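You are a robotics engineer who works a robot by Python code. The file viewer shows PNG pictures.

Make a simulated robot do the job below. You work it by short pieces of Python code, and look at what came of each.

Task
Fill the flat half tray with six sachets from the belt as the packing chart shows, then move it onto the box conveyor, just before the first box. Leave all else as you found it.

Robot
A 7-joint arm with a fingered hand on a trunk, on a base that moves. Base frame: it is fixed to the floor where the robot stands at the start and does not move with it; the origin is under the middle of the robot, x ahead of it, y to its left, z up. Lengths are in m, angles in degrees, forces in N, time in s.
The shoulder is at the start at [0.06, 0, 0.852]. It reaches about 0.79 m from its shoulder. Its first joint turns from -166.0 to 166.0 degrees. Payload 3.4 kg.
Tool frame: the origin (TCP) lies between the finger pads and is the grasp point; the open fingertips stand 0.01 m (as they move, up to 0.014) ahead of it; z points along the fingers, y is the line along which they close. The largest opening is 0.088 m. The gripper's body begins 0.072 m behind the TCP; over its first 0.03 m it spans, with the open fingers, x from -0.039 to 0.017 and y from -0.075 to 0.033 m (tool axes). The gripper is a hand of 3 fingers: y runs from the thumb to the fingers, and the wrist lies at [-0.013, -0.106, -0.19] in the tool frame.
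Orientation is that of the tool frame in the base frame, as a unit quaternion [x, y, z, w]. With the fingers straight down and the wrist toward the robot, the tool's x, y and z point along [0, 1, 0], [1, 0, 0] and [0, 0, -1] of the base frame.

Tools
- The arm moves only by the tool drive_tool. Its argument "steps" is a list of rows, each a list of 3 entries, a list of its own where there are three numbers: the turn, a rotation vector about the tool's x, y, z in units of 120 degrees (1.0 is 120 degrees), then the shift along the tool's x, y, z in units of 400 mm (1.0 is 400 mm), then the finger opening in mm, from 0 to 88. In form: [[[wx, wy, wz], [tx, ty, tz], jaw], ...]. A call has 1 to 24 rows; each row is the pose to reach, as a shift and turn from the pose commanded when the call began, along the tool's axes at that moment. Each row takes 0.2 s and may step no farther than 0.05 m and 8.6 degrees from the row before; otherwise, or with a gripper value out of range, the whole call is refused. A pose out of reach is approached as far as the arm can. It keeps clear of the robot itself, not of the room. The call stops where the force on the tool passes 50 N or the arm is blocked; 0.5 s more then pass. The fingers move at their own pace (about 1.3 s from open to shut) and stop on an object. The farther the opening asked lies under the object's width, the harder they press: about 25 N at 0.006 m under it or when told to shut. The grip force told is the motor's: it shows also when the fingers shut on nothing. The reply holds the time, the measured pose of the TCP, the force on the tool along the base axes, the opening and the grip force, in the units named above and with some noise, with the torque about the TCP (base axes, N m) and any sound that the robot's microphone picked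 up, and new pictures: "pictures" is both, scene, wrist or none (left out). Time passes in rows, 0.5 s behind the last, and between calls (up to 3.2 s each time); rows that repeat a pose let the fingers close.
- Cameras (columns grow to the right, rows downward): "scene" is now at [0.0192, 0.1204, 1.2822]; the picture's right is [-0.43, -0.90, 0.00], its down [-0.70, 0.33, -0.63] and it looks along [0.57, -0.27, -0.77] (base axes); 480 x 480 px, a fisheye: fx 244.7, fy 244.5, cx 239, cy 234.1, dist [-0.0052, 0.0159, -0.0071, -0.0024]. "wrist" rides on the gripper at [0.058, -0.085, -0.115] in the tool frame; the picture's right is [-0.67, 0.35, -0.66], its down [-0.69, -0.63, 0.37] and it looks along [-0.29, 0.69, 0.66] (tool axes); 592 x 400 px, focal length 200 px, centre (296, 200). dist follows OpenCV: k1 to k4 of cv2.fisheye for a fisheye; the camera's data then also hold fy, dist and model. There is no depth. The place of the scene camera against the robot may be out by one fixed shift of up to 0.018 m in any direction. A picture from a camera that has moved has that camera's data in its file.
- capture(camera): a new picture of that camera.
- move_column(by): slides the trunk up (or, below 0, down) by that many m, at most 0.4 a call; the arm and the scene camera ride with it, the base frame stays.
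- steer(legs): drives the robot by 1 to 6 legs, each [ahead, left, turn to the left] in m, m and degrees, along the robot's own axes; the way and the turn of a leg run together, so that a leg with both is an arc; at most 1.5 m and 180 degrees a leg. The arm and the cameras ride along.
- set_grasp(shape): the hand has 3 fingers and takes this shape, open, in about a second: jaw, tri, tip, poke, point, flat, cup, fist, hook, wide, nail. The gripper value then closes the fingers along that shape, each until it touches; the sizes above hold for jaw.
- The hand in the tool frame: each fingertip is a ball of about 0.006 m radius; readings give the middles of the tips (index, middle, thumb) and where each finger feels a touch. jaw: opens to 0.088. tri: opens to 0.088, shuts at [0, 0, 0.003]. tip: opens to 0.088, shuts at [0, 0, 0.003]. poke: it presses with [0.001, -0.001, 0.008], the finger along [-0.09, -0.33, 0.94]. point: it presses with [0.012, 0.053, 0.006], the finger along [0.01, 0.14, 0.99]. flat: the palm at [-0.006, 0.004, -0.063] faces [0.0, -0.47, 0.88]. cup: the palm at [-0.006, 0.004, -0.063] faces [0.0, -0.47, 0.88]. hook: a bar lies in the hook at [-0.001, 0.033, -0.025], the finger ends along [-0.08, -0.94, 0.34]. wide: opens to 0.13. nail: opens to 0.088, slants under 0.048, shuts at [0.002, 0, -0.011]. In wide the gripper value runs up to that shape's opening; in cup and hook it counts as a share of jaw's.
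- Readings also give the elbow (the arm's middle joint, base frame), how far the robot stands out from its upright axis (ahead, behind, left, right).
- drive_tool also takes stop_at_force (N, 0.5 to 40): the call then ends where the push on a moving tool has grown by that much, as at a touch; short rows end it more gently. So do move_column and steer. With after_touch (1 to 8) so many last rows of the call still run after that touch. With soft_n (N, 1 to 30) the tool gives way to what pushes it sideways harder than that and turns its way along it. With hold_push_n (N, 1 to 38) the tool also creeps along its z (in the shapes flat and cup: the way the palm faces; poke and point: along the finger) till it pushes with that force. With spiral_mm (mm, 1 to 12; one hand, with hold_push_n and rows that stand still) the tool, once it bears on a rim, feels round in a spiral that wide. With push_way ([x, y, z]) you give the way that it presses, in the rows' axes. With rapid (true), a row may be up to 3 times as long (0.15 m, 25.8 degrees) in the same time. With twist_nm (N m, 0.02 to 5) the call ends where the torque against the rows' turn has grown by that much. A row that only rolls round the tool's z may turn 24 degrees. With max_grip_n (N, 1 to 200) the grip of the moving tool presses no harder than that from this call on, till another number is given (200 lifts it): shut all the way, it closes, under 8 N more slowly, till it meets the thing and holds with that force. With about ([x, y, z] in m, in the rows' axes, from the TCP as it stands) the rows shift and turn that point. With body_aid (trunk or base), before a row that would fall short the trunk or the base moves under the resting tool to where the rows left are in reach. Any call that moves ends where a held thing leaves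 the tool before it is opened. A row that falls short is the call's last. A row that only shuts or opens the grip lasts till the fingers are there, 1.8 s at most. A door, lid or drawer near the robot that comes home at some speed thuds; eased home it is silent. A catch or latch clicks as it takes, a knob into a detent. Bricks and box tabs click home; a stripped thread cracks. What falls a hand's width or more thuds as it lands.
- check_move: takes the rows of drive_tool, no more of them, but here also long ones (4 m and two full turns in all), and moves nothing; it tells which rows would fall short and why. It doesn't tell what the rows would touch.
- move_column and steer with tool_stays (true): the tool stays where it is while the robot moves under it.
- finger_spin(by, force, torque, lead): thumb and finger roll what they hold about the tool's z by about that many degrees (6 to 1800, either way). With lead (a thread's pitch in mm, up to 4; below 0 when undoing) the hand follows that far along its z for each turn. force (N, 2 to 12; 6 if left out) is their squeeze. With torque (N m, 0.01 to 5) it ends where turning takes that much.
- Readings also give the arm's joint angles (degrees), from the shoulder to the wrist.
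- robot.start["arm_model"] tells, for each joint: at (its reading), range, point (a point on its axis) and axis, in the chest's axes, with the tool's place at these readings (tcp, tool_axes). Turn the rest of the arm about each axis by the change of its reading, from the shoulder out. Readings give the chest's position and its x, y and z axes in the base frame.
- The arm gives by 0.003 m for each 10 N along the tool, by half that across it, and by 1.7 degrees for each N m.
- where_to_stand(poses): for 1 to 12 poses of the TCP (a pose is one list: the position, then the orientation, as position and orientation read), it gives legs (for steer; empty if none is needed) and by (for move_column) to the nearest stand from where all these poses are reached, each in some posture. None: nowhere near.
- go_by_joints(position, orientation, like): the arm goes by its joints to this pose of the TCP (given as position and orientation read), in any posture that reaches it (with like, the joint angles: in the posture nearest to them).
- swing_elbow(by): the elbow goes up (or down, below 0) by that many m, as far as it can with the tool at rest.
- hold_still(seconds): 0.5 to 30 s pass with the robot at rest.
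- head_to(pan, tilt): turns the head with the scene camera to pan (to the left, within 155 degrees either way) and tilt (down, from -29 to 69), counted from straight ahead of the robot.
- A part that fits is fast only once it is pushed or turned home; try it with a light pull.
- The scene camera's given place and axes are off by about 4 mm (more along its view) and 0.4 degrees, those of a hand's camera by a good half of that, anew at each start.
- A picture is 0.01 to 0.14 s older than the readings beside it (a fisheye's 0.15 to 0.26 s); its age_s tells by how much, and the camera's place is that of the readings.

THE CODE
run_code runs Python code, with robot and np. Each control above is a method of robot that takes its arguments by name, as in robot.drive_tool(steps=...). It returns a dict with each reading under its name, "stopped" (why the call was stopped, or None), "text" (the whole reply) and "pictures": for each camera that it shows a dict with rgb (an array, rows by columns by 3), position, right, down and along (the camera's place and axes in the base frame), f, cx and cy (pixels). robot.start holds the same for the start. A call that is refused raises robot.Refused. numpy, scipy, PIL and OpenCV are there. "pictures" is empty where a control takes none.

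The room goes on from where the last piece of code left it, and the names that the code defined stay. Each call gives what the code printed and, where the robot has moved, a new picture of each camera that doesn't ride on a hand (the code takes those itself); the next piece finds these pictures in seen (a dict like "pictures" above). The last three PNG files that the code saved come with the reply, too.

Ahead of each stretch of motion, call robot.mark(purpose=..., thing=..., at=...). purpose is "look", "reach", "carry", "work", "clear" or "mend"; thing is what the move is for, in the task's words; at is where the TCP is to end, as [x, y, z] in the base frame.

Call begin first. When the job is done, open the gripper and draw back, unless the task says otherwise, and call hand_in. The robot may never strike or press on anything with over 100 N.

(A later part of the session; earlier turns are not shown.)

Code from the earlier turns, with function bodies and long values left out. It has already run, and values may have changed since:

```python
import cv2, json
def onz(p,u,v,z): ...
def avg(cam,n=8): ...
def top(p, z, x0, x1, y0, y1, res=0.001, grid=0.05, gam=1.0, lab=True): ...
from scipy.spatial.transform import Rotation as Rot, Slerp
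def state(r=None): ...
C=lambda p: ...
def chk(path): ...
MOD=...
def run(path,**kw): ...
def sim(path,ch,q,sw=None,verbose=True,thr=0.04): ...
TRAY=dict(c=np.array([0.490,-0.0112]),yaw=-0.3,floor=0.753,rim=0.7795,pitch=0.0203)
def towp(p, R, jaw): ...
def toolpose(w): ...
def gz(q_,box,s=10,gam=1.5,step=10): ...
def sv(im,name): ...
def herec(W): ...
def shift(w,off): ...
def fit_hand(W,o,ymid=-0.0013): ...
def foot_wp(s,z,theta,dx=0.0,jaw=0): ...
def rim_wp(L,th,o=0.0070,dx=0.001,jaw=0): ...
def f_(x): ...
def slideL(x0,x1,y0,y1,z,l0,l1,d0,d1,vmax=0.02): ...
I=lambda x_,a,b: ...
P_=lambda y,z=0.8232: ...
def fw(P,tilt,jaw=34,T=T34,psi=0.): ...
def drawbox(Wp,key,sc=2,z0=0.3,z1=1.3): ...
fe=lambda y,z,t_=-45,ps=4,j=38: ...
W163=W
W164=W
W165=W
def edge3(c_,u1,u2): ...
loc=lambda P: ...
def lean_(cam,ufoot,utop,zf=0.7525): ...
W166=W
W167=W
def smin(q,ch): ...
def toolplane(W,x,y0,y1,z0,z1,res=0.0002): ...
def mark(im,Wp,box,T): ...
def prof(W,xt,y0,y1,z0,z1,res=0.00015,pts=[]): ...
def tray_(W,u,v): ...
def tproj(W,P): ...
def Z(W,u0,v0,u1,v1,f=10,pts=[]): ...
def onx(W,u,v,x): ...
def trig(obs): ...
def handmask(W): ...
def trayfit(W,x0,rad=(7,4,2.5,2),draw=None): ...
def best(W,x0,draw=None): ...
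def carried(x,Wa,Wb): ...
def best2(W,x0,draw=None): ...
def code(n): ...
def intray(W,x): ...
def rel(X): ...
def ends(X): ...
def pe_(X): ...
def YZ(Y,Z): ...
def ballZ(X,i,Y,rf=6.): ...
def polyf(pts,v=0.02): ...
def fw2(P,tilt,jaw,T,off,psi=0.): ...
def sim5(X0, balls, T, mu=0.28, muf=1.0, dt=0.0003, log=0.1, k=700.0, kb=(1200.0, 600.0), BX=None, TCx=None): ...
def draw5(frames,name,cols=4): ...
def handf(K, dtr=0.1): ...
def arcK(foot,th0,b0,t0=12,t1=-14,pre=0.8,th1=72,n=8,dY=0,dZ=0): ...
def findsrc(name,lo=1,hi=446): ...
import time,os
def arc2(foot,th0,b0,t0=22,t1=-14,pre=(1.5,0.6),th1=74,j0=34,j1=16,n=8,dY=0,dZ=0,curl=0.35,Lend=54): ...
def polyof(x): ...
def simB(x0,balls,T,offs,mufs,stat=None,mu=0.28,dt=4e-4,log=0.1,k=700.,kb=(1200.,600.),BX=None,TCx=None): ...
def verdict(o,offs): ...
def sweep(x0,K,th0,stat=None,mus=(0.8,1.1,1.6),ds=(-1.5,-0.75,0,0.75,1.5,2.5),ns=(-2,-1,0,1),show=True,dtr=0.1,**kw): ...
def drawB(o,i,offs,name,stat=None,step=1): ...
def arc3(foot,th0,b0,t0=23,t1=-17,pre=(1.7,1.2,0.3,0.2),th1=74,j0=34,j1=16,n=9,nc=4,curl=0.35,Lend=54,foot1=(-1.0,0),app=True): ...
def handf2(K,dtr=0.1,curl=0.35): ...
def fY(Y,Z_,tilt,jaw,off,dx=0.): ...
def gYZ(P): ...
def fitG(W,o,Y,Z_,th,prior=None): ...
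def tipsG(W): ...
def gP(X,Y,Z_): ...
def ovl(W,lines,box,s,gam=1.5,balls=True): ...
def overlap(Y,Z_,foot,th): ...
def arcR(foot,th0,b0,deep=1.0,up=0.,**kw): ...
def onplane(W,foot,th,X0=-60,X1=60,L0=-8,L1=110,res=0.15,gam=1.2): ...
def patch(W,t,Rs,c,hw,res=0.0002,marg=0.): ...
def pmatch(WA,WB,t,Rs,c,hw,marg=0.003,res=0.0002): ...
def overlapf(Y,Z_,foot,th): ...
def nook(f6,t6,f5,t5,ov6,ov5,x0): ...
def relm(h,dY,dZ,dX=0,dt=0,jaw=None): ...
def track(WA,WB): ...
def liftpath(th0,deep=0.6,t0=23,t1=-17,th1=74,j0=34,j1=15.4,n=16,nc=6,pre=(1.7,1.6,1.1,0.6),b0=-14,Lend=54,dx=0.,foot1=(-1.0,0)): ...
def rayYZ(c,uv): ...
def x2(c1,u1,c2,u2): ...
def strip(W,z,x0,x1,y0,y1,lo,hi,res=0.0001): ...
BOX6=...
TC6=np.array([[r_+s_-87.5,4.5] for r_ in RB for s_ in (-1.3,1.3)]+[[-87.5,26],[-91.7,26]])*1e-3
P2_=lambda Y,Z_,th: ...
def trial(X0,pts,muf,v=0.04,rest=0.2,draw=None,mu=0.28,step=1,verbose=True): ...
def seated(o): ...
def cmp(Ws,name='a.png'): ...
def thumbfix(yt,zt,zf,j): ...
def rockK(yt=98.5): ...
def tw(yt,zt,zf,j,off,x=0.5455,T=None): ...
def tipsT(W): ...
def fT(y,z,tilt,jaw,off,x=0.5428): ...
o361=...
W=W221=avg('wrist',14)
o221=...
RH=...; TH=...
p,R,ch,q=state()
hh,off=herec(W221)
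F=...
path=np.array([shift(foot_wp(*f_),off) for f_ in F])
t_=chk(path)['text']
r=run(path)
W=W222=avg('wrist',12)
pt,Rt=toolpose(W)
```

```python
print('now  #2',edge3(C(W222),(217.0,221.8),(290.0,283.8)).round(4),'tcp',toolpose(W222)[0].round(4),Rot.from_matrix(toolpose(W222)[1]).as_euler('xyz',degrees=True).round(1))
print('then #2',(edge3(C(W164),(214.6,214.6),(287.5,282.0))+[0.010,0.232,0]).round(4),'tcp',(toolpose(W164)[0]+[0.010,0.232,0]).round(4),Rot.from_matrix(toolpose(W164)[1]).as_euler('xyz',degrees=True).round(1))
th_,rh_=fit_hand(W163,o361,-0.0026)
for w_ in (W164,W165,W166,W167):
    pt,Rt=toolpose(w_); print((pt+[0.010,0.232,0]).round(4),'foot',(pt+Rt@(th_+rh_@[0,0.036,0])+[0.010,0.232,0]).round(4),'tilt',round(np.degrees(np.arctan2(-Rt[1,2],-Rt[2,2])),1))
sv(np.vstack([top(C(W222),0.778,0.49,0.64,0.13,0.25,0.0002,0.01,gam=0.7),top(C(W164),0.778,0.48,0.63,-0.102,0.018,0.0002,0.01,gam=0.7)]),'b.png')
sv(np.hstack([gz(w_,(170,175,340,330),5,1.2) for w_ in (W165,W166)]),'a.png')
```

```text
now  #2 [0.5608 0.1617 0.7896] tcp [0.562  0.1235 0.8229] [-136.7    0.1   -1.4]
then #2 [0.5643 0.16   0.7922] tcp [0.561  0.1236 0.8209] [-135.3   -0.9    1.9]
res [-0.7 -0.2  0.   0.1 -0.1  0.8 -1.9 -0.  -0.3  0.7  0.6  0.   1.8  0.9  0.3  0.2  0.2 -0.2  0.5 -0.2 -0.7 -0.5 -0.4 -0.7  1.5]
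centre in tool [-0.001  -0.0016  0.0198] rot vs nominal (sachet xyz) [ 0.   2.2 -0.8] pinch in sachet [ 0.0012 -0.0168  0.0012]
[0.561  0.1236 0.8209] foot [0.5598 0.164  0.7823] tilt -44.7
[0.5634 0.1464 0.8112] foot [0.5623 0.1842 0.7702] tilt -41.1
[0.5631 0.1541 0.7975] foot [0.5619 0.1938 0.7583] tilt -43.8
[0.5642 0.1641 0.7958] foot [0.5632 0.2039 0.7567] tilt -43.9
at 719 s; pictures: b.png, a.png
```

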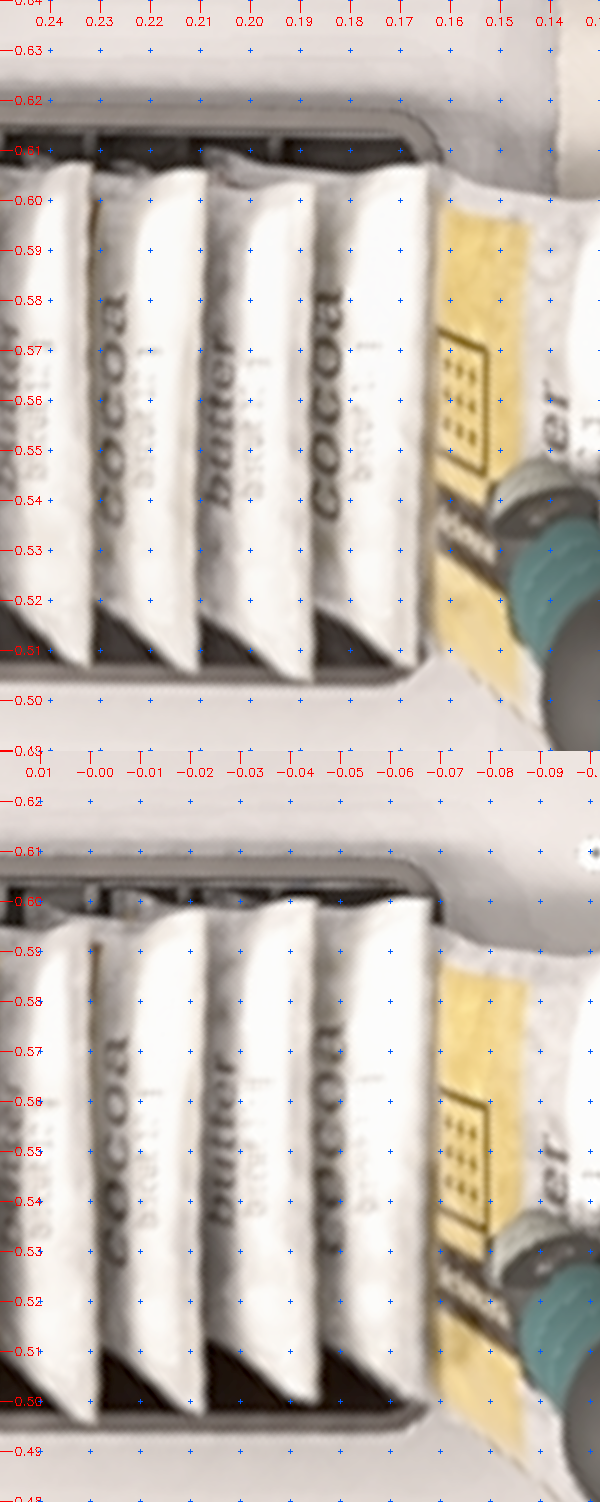

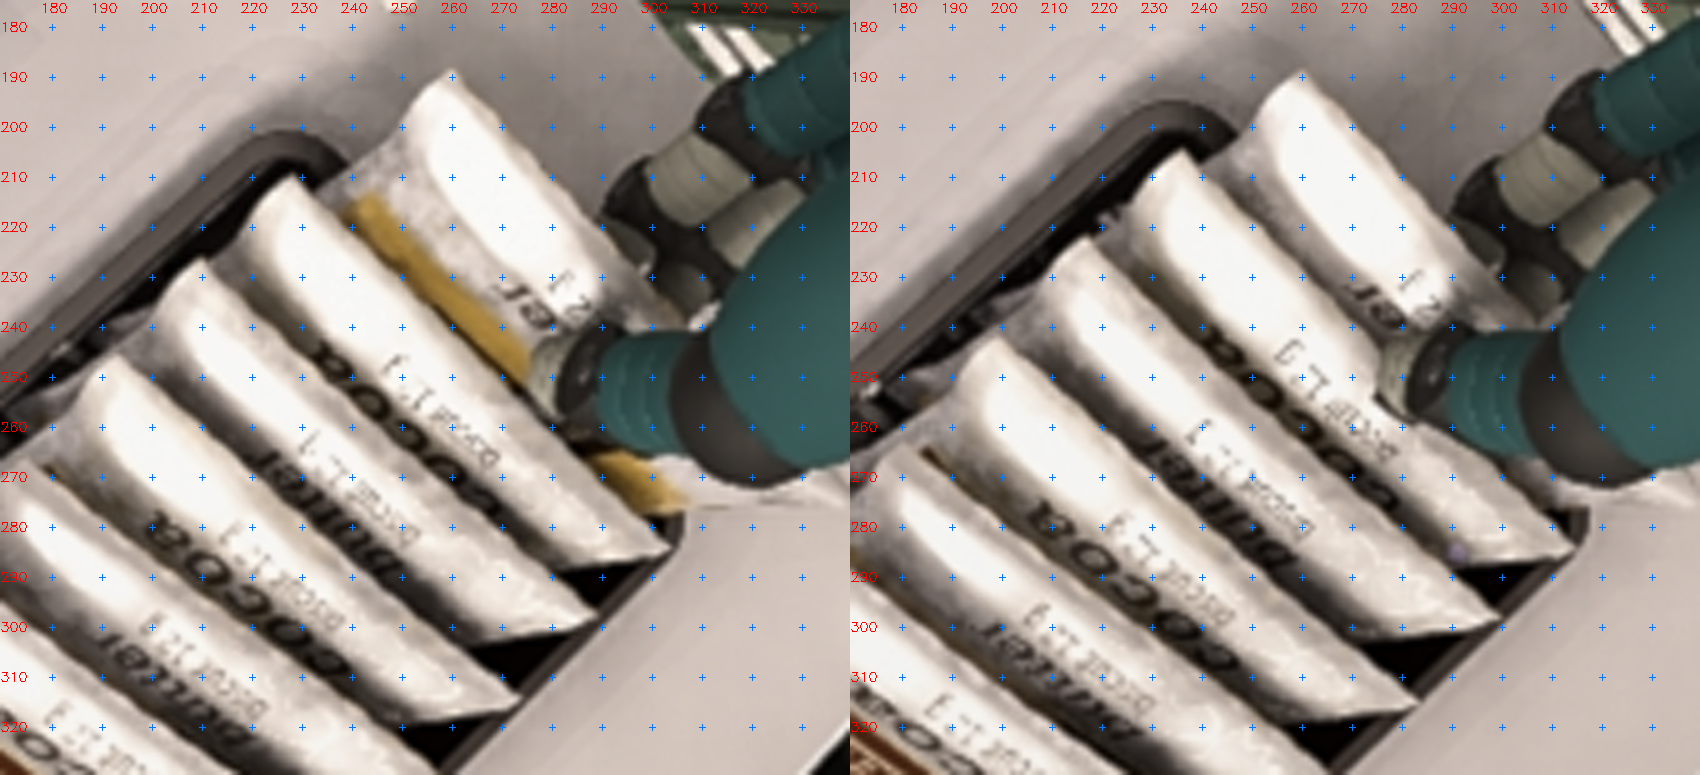

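```python
p,R,ch,q=state(); hh,off=herec(W222); print(off)
F=[(0.0035,0.7833,47),(0.0062,0.7834,48.5),(0.0086,0.7831,50),(0.0105,0.7818,51)]
path=[shift(foot_wp(*f_,dx=0.0),off) for f_ in F]+[shift(rim_wp(L_,np.interp(L_,[0.003,0.0335],[51,46]),0.0072,0.0),off) for L_ in (0.005,0.0085,0.012,0.0155,0.018)]
path=np.array(path); sim(path,ch,q,thr=0.03); t_=chk(path)['text']; assert 'every row' in t_
r=run(path); print(r['fingertips']); W=W223=avg('wrist',12); pt,Rt=toolpose(W)
print(pt.round(4),{k:(pt+Rt@(TH+RH@MOD[k])).round(4).tolist() for k in('c1','c2')})
sv(np.hstack([gz(w_,(170,175,340,330),5,1.2) for w_ in (W,W165)]),'a.png'); sv(np.vstack([strip(w_,0.7565,0.595,0.622,0.16,0.30,5,150) for w_ in (W222,W)]),'b.png')
```

```text
[-0.0003  0.0008 -0.0018]
 rows 9 bad 0 qend [-33.  20. -33. 106.  16.  59.  84.] qmin [-34.  18. -34. 104.  12.  59.  78.] qmax [-28.  20. -33. 106.  19.  61.  86.] maxstep [2. 0. 0. 0. 2. 1. 2.] elbow [0.27 0.13 1.16]
  near: {'rail': (0.019, 'tip'), 'tray': (0.027, 'tip'), 'stack': (0.013, 'tip')}
check: every row is in reach
fingertips at the last pose, as now bent (base frame): [[0.567, 0.143, 0.804], [0.552, 0.142, 0.804], [0.563, 0.156, 0.817]]
t 724.5 pos [0.5612, 0.147, 0.8109] q [0.94, -0.011, 0.005, -0.34] F [0.4, -0.5, -0.2] w 0.0069 gf 3.5 stopped None
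   joints [-32.7, 19.3, -32.9, 105.8, 15.5, 58.7, 84.2] elbow [0.2692, 0.1223, 1.1587] chest [0.1004, 0.081, 0.9217] base [0.1033, 0.0778, -0.4]
   >> touch: [[0.0052, 0.0036, 0.0033], [-0.0099, 0.003, 0.003], [-0.0008, -0.0073, 0.0023]]
   >> joints allow a turn about the tool's z of: [110.0, -50.0]
[[0.0047, 0.0066, 0.0038], [-0.0108, 0.0084, 0.0032], [-0.0003, -0.012, 0.0017]]
[0.5617 0.1469 0.8113] {'c1': [0.5143, 0.1862, 0.7688], 'c2': [0.6075, 0.185, 0.7685]}
at 725 s; pictures: scene, a.png, b.png
```

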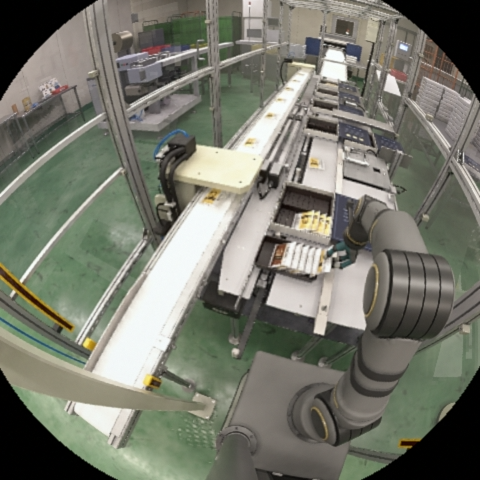

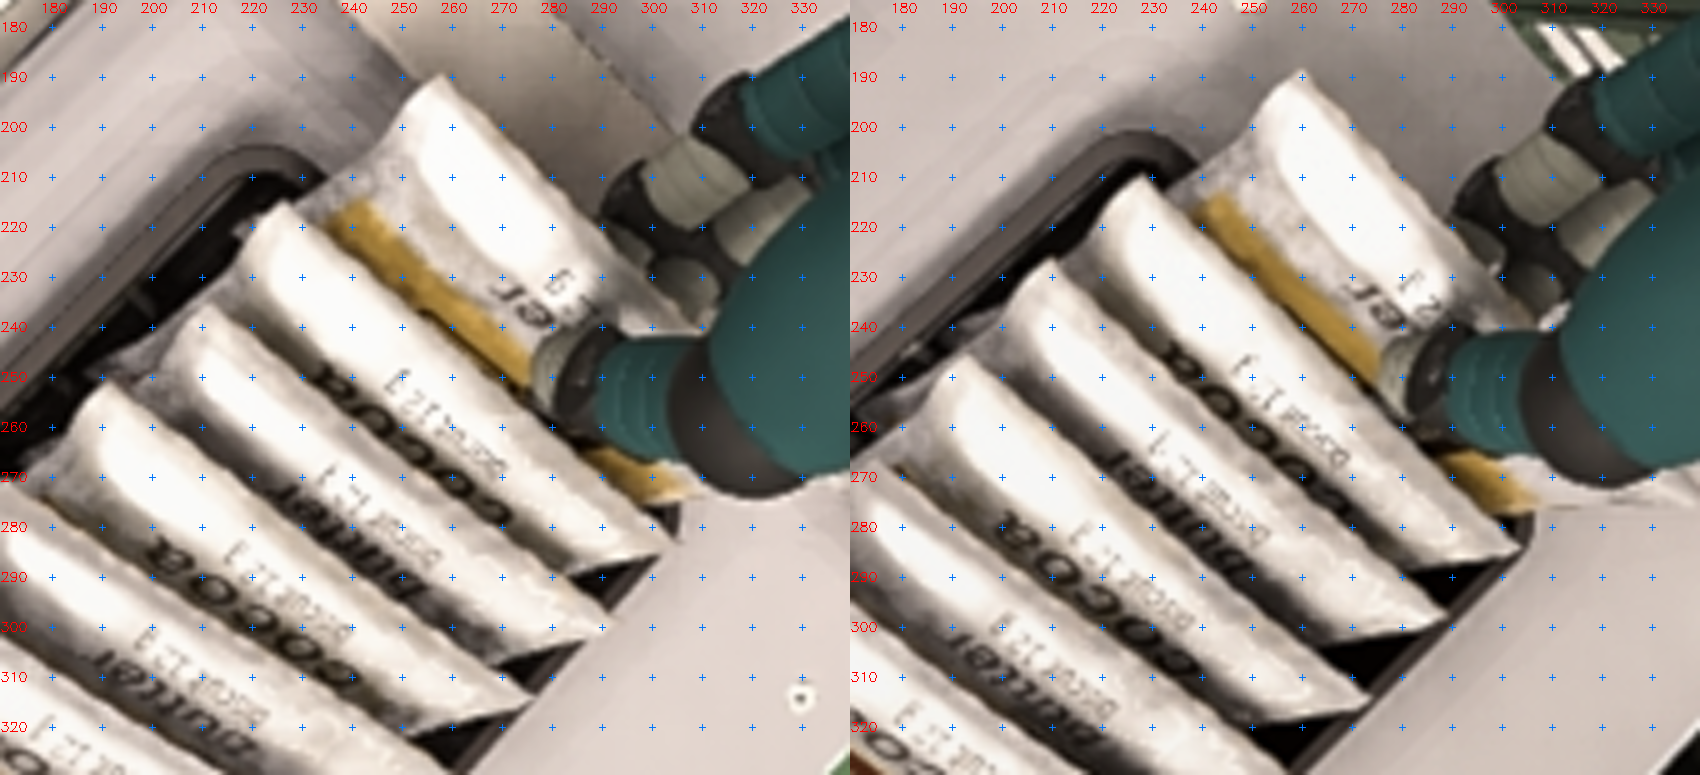

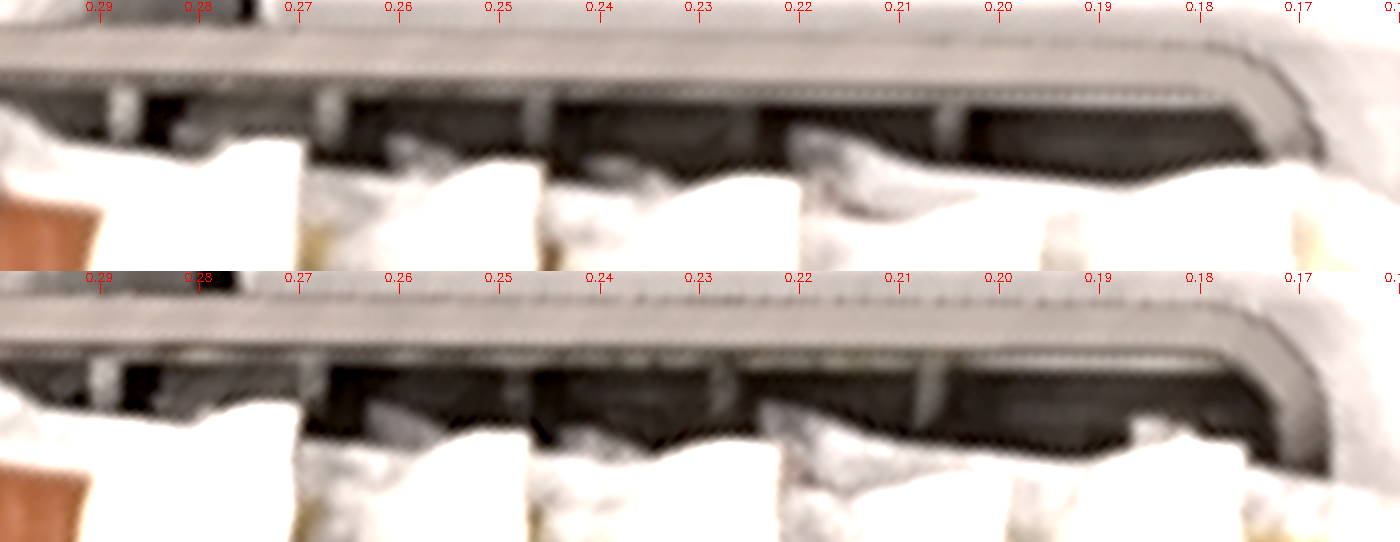

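```python
TRAY.update(c=np.array([0.5627,0.2574]))
p,R,ch,q=state(); hh,off=herec(W223); print(off)
path=np.array([shift(rim_wp(L_,np.interp(L_,[0.003,0.0335],[51,46]),0.0072,0.0),off) for L_ in (0.021,0.0245,0.028,0.0305,0.0315)]); print(p,path[0].round(4)); sim(path,ch,q,thr=0.03)
r=run(path); print(r['fingertips']); W=W224=avg('wrist',12); pt,Rt=toolpose(W)
print(pt.round(4),{k:(pt+Rt@(TH+RH@MOD[k])).round(4).tolist() for k in('c1','c2')}); tipsT(W)
sv(np.hstack([gz(w_,(170,175,340,330),5,1.2) for w_ in (W,W166)]),'a.png'); sv(np.vstack([strip(W223,0.7565,0.595,0.622,0.16,0.30,5,150),strip(W,0.7565,0.595,0.622,0.16,0.30,5,150),strip(W166,0.7565,0.585,0.612,0.16-0.2331,0.30-0.2331,5,150)]),'b.png')
S224=avg('scene',12); sv(cv2.resize(S224['rgb'][215:300,275:385],None,fx=11,fy=11,interpolation=cv2.INTER_CUBIC),'s.png')
```

```text
[-0.0005  0.0001 -0.0004]
[0.5612 0.147  0.8109] [  0.5618   0.1488   0.8088 -90.201  -40.4835   0.      -0.9692]
 rows 5 bad 0 qend [-31.  21. -32. 106.  19.  57.  82.] qmin [-33.  19. -33. 106.  16.  57.  82.] qmax [-31.  21. -32. 106.  19.  59.  84.] maxstep [0. 0. 0. 0. 1. 0. 1.] elbow [0.27 0.13 1.16]
  near: {'rail': (0.01, 'tip'), 'tray': (0.013, 'tip'), 'stack': (0.003, 'tip')}
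t 726.2 pos [0.5632, 0.1535, 0.7995] q [0.933, -0.01, 0.0, -0.361] F [0.5, -0.3, -0.1] w 0.0069 gf 3.5 stopped None
   joints [-30.9, 21.0, -31.5, 105.8, 19.1, 57.8, 81.4] elbow [0.2746, 0.1273, 1.1532] chest [0.1004, 0.081, 0.9217] base [0.1033, 0.0778, -0.4]
   >> touch: [[0.0049, 0.0028, 0.0044], [-0.0099, 0.0027, 0.0024], [-0.0001, -0.0068, 0.0026]]
   >> joints allow a turn about the tool's z of: [110.0, -40.0]
[[0.0047, 0.0066, 0.0038], [-0.0108, 0.0084, 0.0032], [-0.0003, -0.012, 0.0017]]
[0.5612 0.1535 0.8005] {'c1': [0.5133, 0.1943, 0.7602], 'c2': [0.6064, 0.1937, 0.7589]}
tips [[565.8, 151.1, 43.2], [550.3, 149.6, 42.5], [561.1, 163.5, 57.3]]
at 726 s; pictures: scene, a.png, b.png, s.png
```

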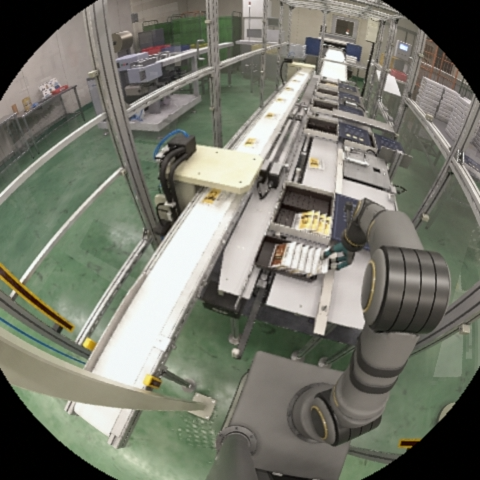

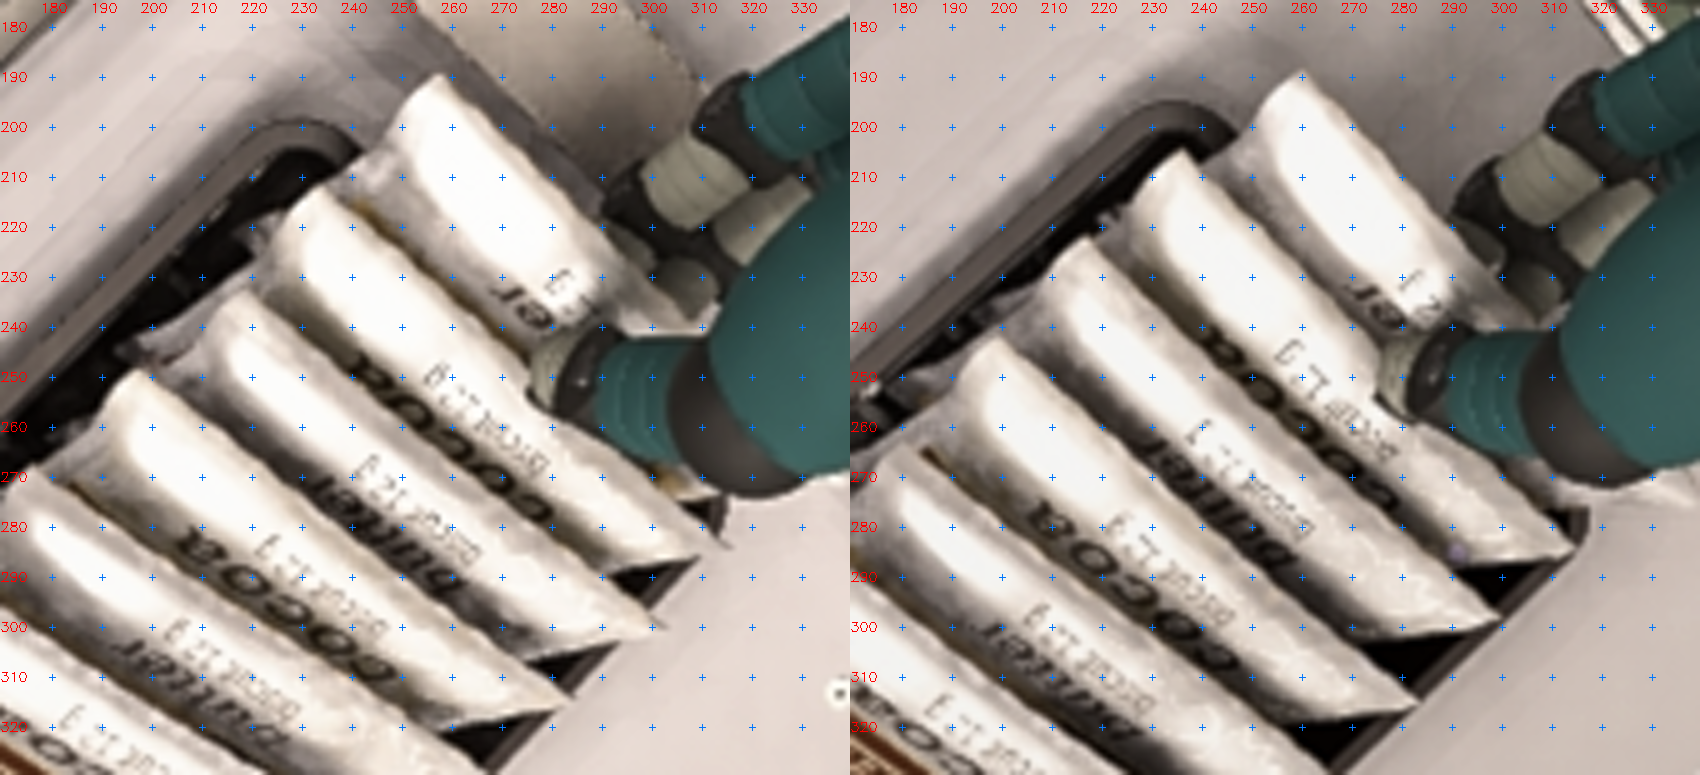

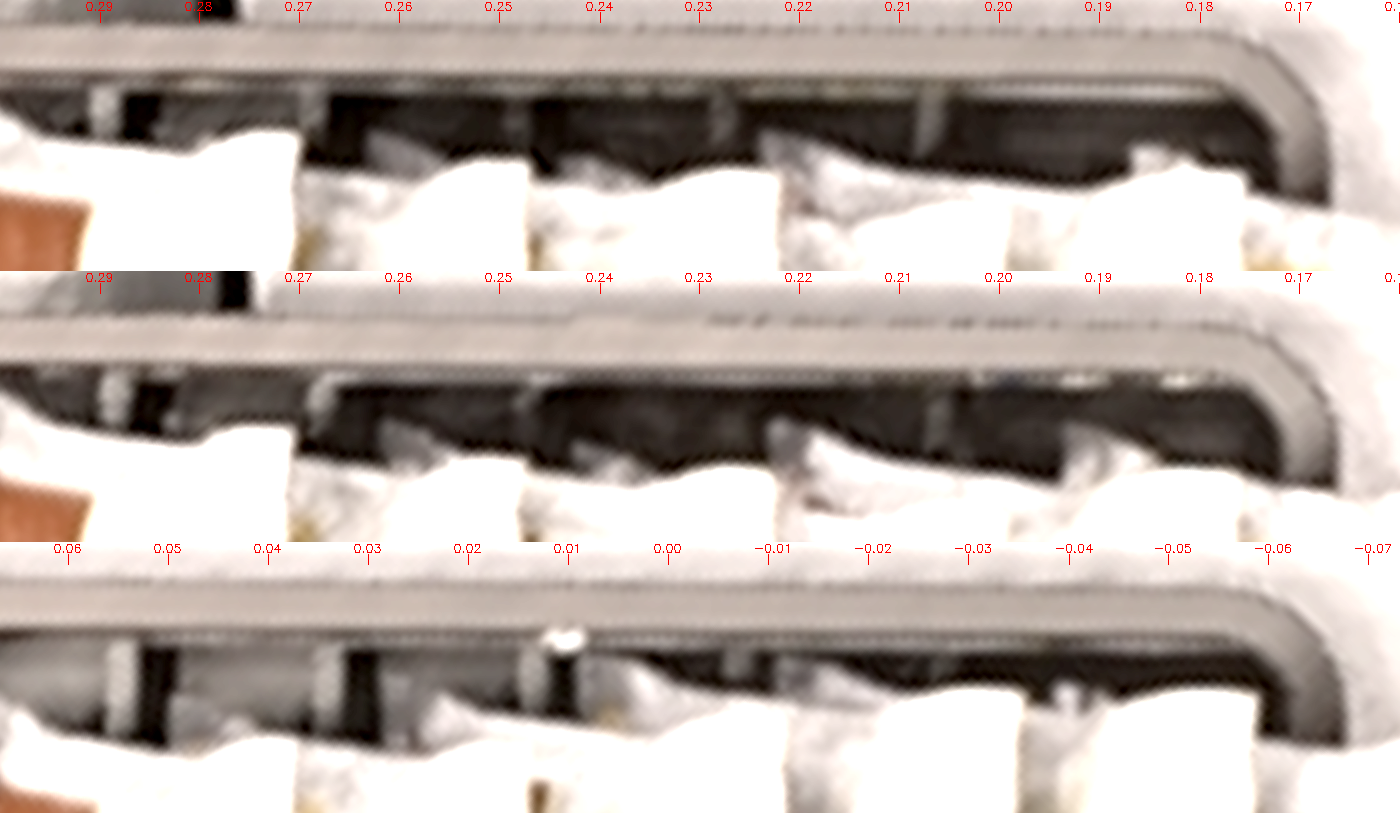

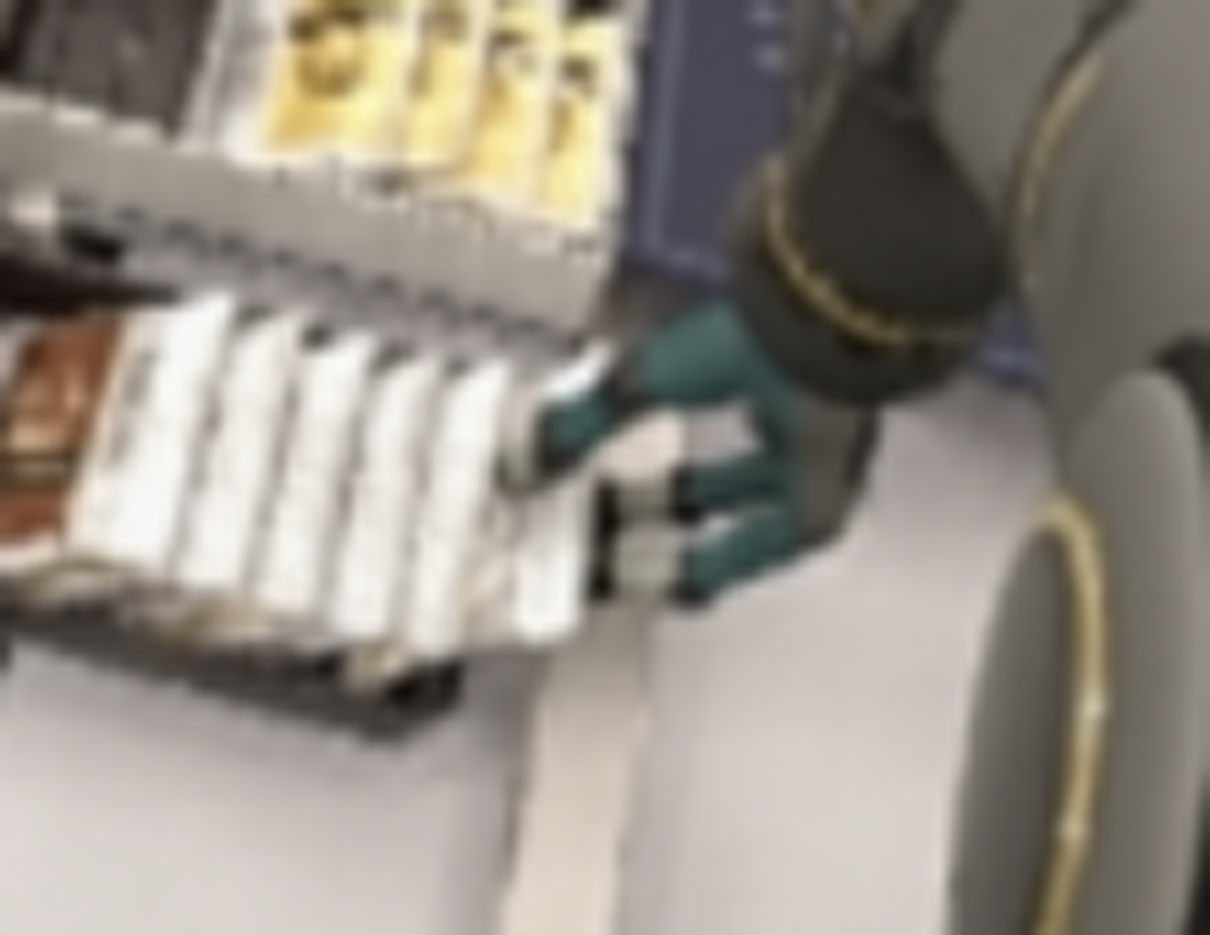

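```python
BOX=np.vstack([BOX6[:6],np.array([[-92,-87.5,-20,26],[90.5,120,-20,26]])*1e-3,BOX6[-1:]])
X6=np.array([P2_(24,9.5,47),P2_(55.3,2.5,43.5),P2_(76.4,2.5,41.5),P2_(97.5,2.5,40),P2_(118.6,2.5,38.5),P2_(139.7,2.5,37.5)])
a=np.radians(47); AX=np.array([np.cos(a),-np.sin(a)]); NU=np.array([np.sin(a),np.cos(a)]); pc=np.array([24,9.5])-54.5*AX
def relsim(seq,muf,X0,mu=0.28,dtr=0.1,e=(0,0),tail=0.3):
    S=np.array(seq,float); ts=np.arange(len(S))*dtr
    def f(t):
        d,al_,dn_=[np.interp(t,ts,S[:,i]) for i in range(3)]; b=pc-10.4*NU+al_*AX-dn_*NU+np.array(e)*min(1,t/0.2)
        return [(*YZ(*b),0),(*YZ(*(b+(d+13)*NU)),0)]
    return sim5(X0,f,ts[-1]+tail,mu=mu,muf=muf,BX=BOX6,TCx=TC6,dt=4e-4,log=0.1)
o=relsim([(7.6,0,0)]*2,1.0,X6,tail=0.3); X6=o[-1][1]; print(pe_(X6))
old=[(7.6,0,0),(11,0,-1),(15,0,-1),(19,0.5,-1),(19,2.5,-1),(19,4.8,-0.8),(19,7,-0.6),(19,8.7,-0.4),(19,8.7,-0.4),(27,8,3.6),(27,8,3.6),(27,6,3.6),(27,0,3.6),(27,-10,3.6),(27,-22,3.6)]
t0_=time.time()
for mu in (0.2,0.28,0.4):
  for muf in (0.35,1.0):
    o=relsim(old,muf,X6,mu); print(mu,muf,'after slide',pe_(o[7][1])[0],'end',pe_(o[-1][1])[:2],round(time.time()-t0_))
    if (mu,muf)==(0.28,1.0): draw5(o,'a.png')
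```

```text
[((24.6, 9.9), (-25.1, 62.1)), ((55.4, 2.3), (-0.2, 48.1)), ((76.5, 2.4), (18.6, 45.2)), ((97.6, 2.4), (38.3, 43.3)), ((118.7, 2.5), (58.6, 42.0)), ((139.9, 2.5), (79.2, 41.3))]
0.2 0.35 after slide ((34.2, 2.3), (-16.7, 53.1)) end [((34.2, 2.4), (-17.6, 52.4)), ((55.4, 2.4), (-0.1, 48.3))] 10
0.2 1.0 after slide ((31.5, 2.3), (-17.4, 55.2)) end [((31.9, 2.4), (-17.9, 54.4)), ((55.4, 2.3), (-0.1, 48.2))] 21
0.28 0.35 after slide ((27.2, 4.5), (-19.5, 59.2)) end [((27.7, 4.7), (-19.9, 58.8)), ((55.4, 2.3), (-0.0, 48.3))] 31
0.28 1.0 after slide ((28.7, 2.9), (-18.3, 57.5)) end [((28.7, 2.9), (-18.3, 57.5)), ((55.4, 2.3), (-0.1, 48.3))] 42
0.4 0.35 after slide ((25.2, 6.5), (-21.1, 61.6)) end [((26.9, 7.5), (-22.8, 59.7)), ((55.4, 2.3), (-0.1, 48.2))] 56
0.4 1.0 after slide ((27.1, 4.7), (-19.7, 59.4)) end [((27.2, 4.8), (-19.9, 59.2)), ((55.4, 2.3), (-0.0, 48.3))] 67
at 726 s; pictures: a.png
```

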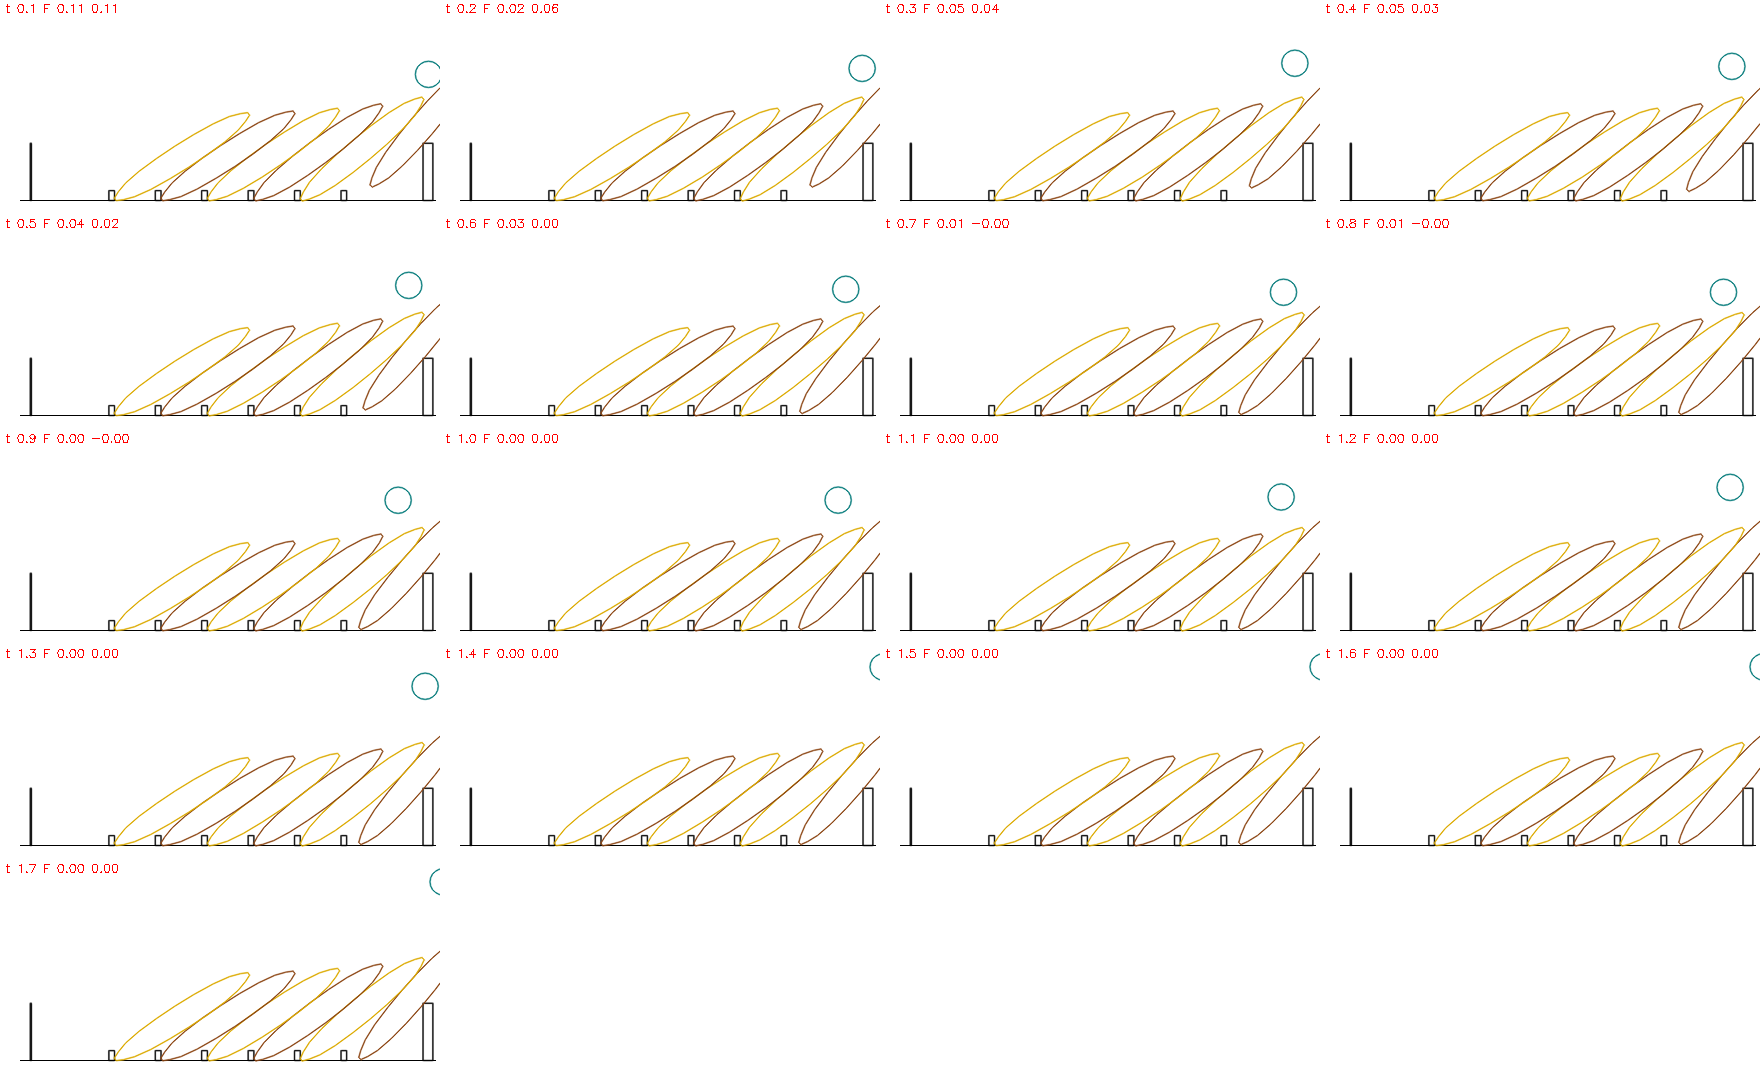

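```python
p,R,ch,q=state(); h=np.array(towp(p,R,0)); pt,Rt=toolpose(W224)
Rs=Rt@RH; dn=-Rs[:,2]; al=Rs[:,1]; up_=-R[:,1]; print(al,up_)
seq=[(11,0.003,0,0),(15,0.0052,0,0),(19,0.0075,0.0005,0),(19,0.0075,0.0027,0),(19,0.0075,0.0051,0.0001),(19,0.0075,0.0075,0.0002),(19,0.0075,0.0096,0.0003)]
path=[[*(p+up_*s_+al*a_+dn*d_),h[3],h[4],j,h[6]] for j,s_,a_,d_ in seq]
r=run(path); print(r['fingertips'])
W=W225=avg('wrist',14); tipsT(W)
sv(np.hstack([gz(w_,(170,175,340,330),5,1.2) for w_ in (W,W167)]),'a.png'); sv(np.vstack([strip(W224,0.7565,0.595,0.622,0.16,0.30,5,150),strip(W,0.7565,0.595,0.622,0.16,0.30,5,150),strip(W167,0.7565,0.585,0.612,0.16-0.2331,0.30-0.2331,5,150)]),'b.png')
```

```text
[ 0.0062  0.6923 -0.7215] [0.0186 0.7394 0.673 ]
t 728.0 pos [0.5625, 0.1656, 0.7984] q [0.933, -0.009, 0.0, -0.361] F [0.2, -0.3, 0.1] w 0.0162 gf 0.0 stopped None
   joints [-32.1, 21.3, -30.8, 105.7, 19.2, 57.4, 83.1] elbow [0.2716, 0.1296, 1.1546] chest [0.1004, 0.081, 0.9217] base [0.1033, 0.0778, -0.4]
   >> joints allow a turn about the tool's z of: [110.0, -40.0]
[[0.0054, 0.0139, 0.0045], [-0.0095, 0.0131, 0.0033], [0.0, -0.0159, 0.0018]]
tips [[567.2, 158.4, 36.4], [552.3, 158.4, 37.9], [562.3, 178.6, 58.5]]
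at 729 s; pictures: scene, a.png, b.png
```

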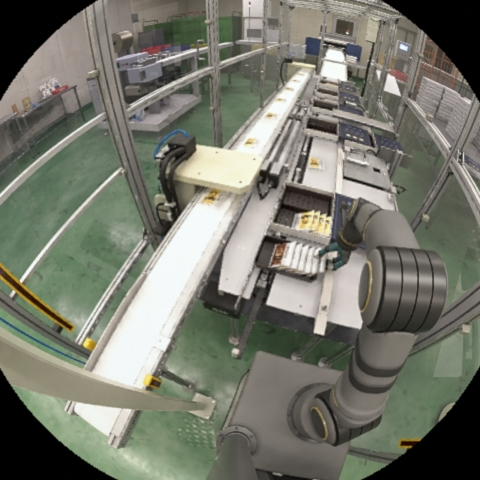

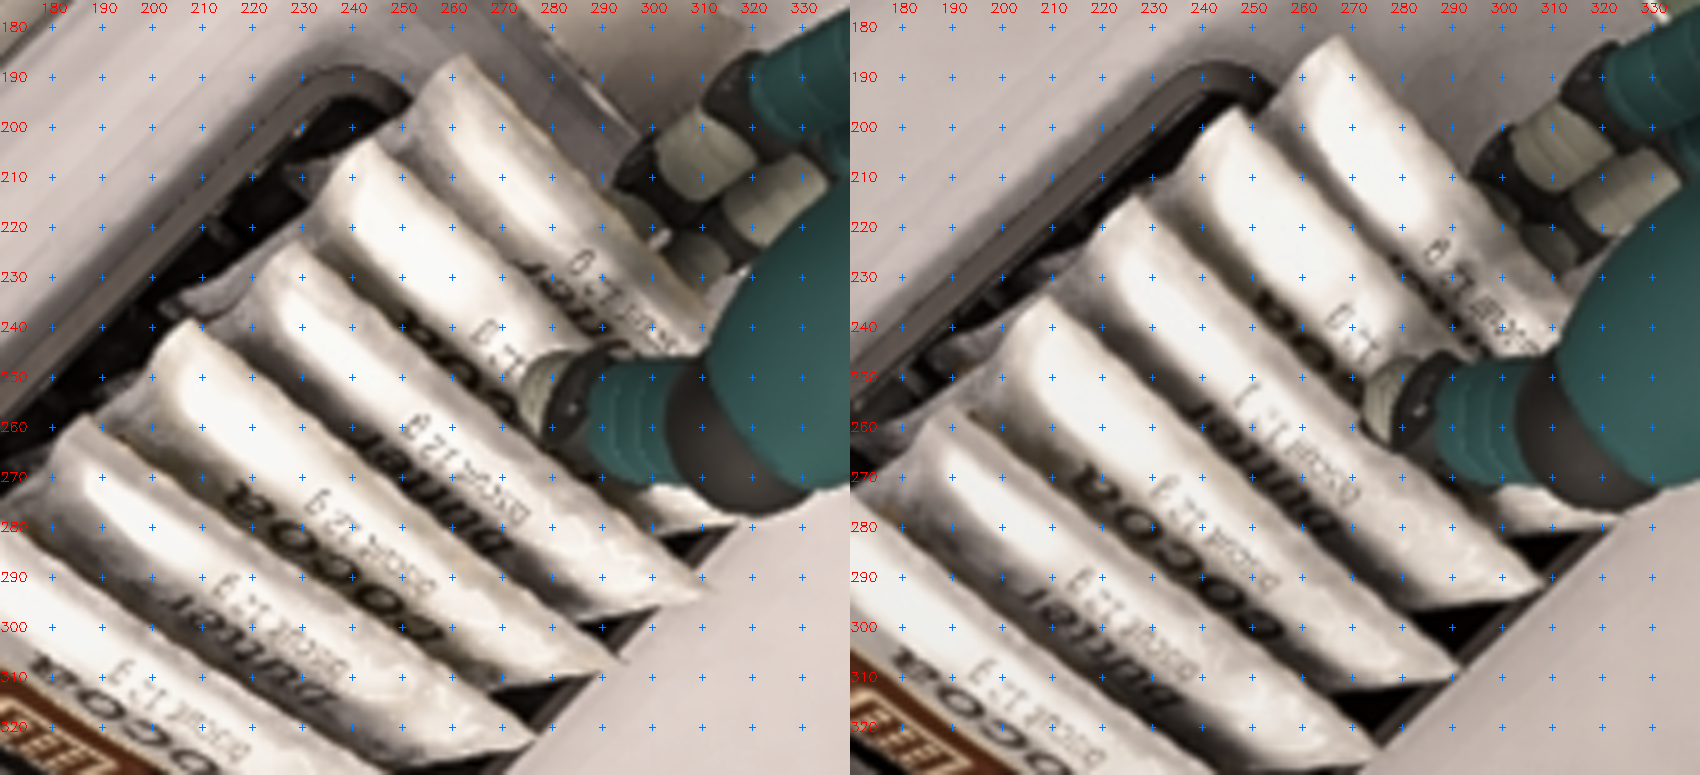

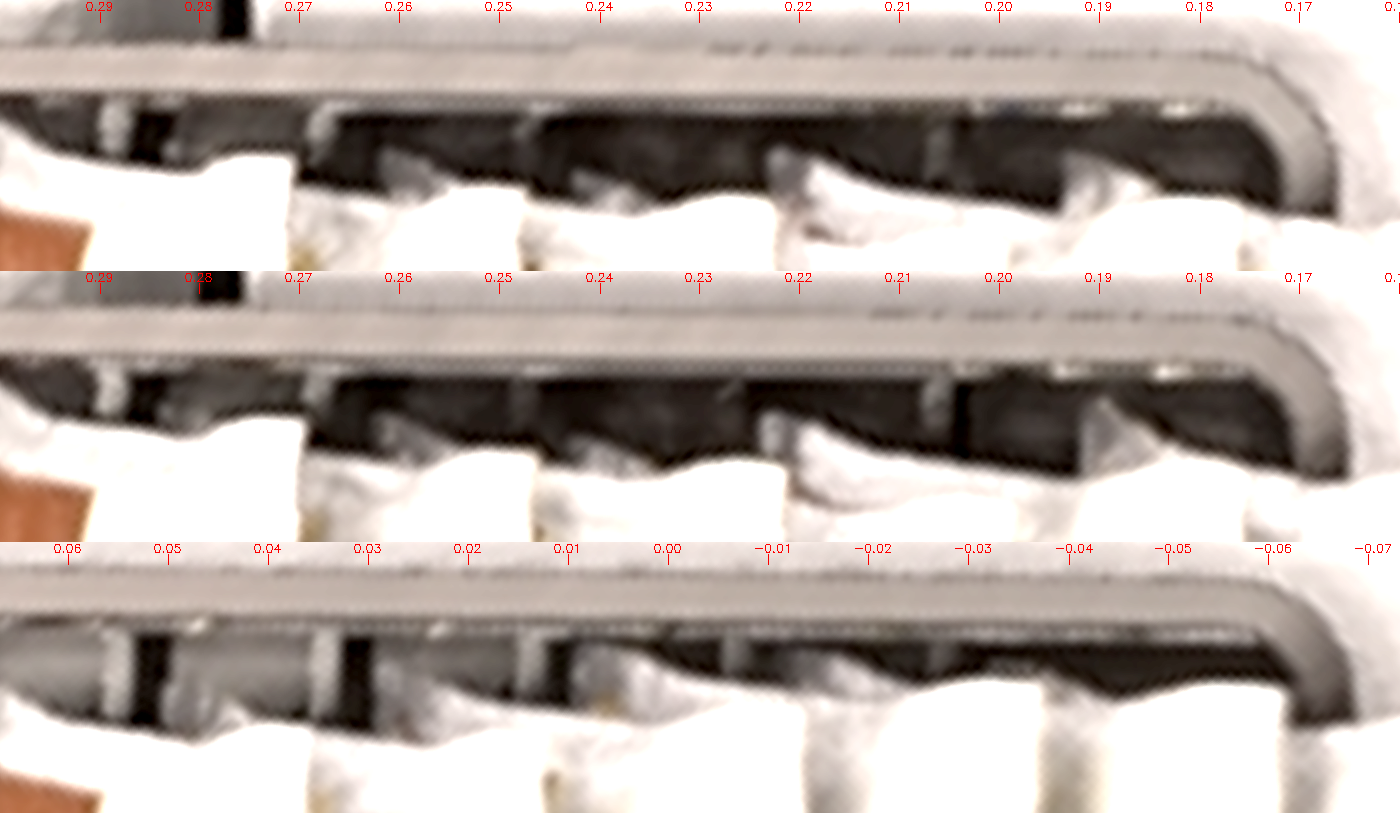

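```python
W=W225=avg('wrist',24); c=C(W)
sv(gz(W,(215,175,325,265),11,0.75),'a.png')
def lean2(c,uf,ut,zf=0.7525):
    f=onz(c,*uf,zf); best=min(((abs(np.linalg.norm(onz(c,*ut,z)-f)-0.0718),z) for z in np.arange(0.78,0.825,0.0002))); t=onz(c,*ut,best[1]); return f.round(4),t.round(4),round(float(np.degrees(np.arctan2(t[2]-f[2],f[1]-t[1]))),1)
print(c['position'])
print('#1',lean2(c,(227.0,208.5),(262.2,185.3)))
print('#2',lean2(c,(202.0,236.0),(243.0,201.6)))
print('#3 top',edge3(c,(227.8,221.6),(312,293.5)).round(4),'#4',edge3(c,(207.6,238.0),(296,307)).round(4))
for nm,uv in (('#1 top',(262.2,185.3)),('#2 top',(243.0,201.6))): print(nm,[onz(c,*uv,z).round(4).tolist() for z in (0.800,0.805,0.81,0.815)])
S225=avg('scene',16); sv(cv2.resize(S225['rgb'][225:290,285:365],None,fx=14,fy=14,interpolation=cv2.INTER_CUBIC),'s.png')
```

```text
[0.6236 0.1512 0.9451]
#1 (array([0.6081, 0.1908, 0.7525]), array([0.6074, 0.1522, 0.813 ]), 57.5)
#2 (array([0.6067, 0.2247, 0.7525]), array([0.6073, 0.1702, 0.7992]), 40.6)
#3 top [0.5579 0.1889 0.7974] #4 [0.5598 0.2068 0.7966]
#1 top [[0.6059, 0.1523, 0.8], [0.6065, 0.1523, 0.805], [0.6071, 0.1522, 0.81], [0.6077, 0.1522, 0.815]]
#2 top [[0.6074, 0.1701, 0.8], [0.608, 0.1694, 0.805], [0.6085, 0.1688, 0.81], [0.6091, 0.1681, 0.815]]
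at 729 s; pictures: a.png, s.png
```

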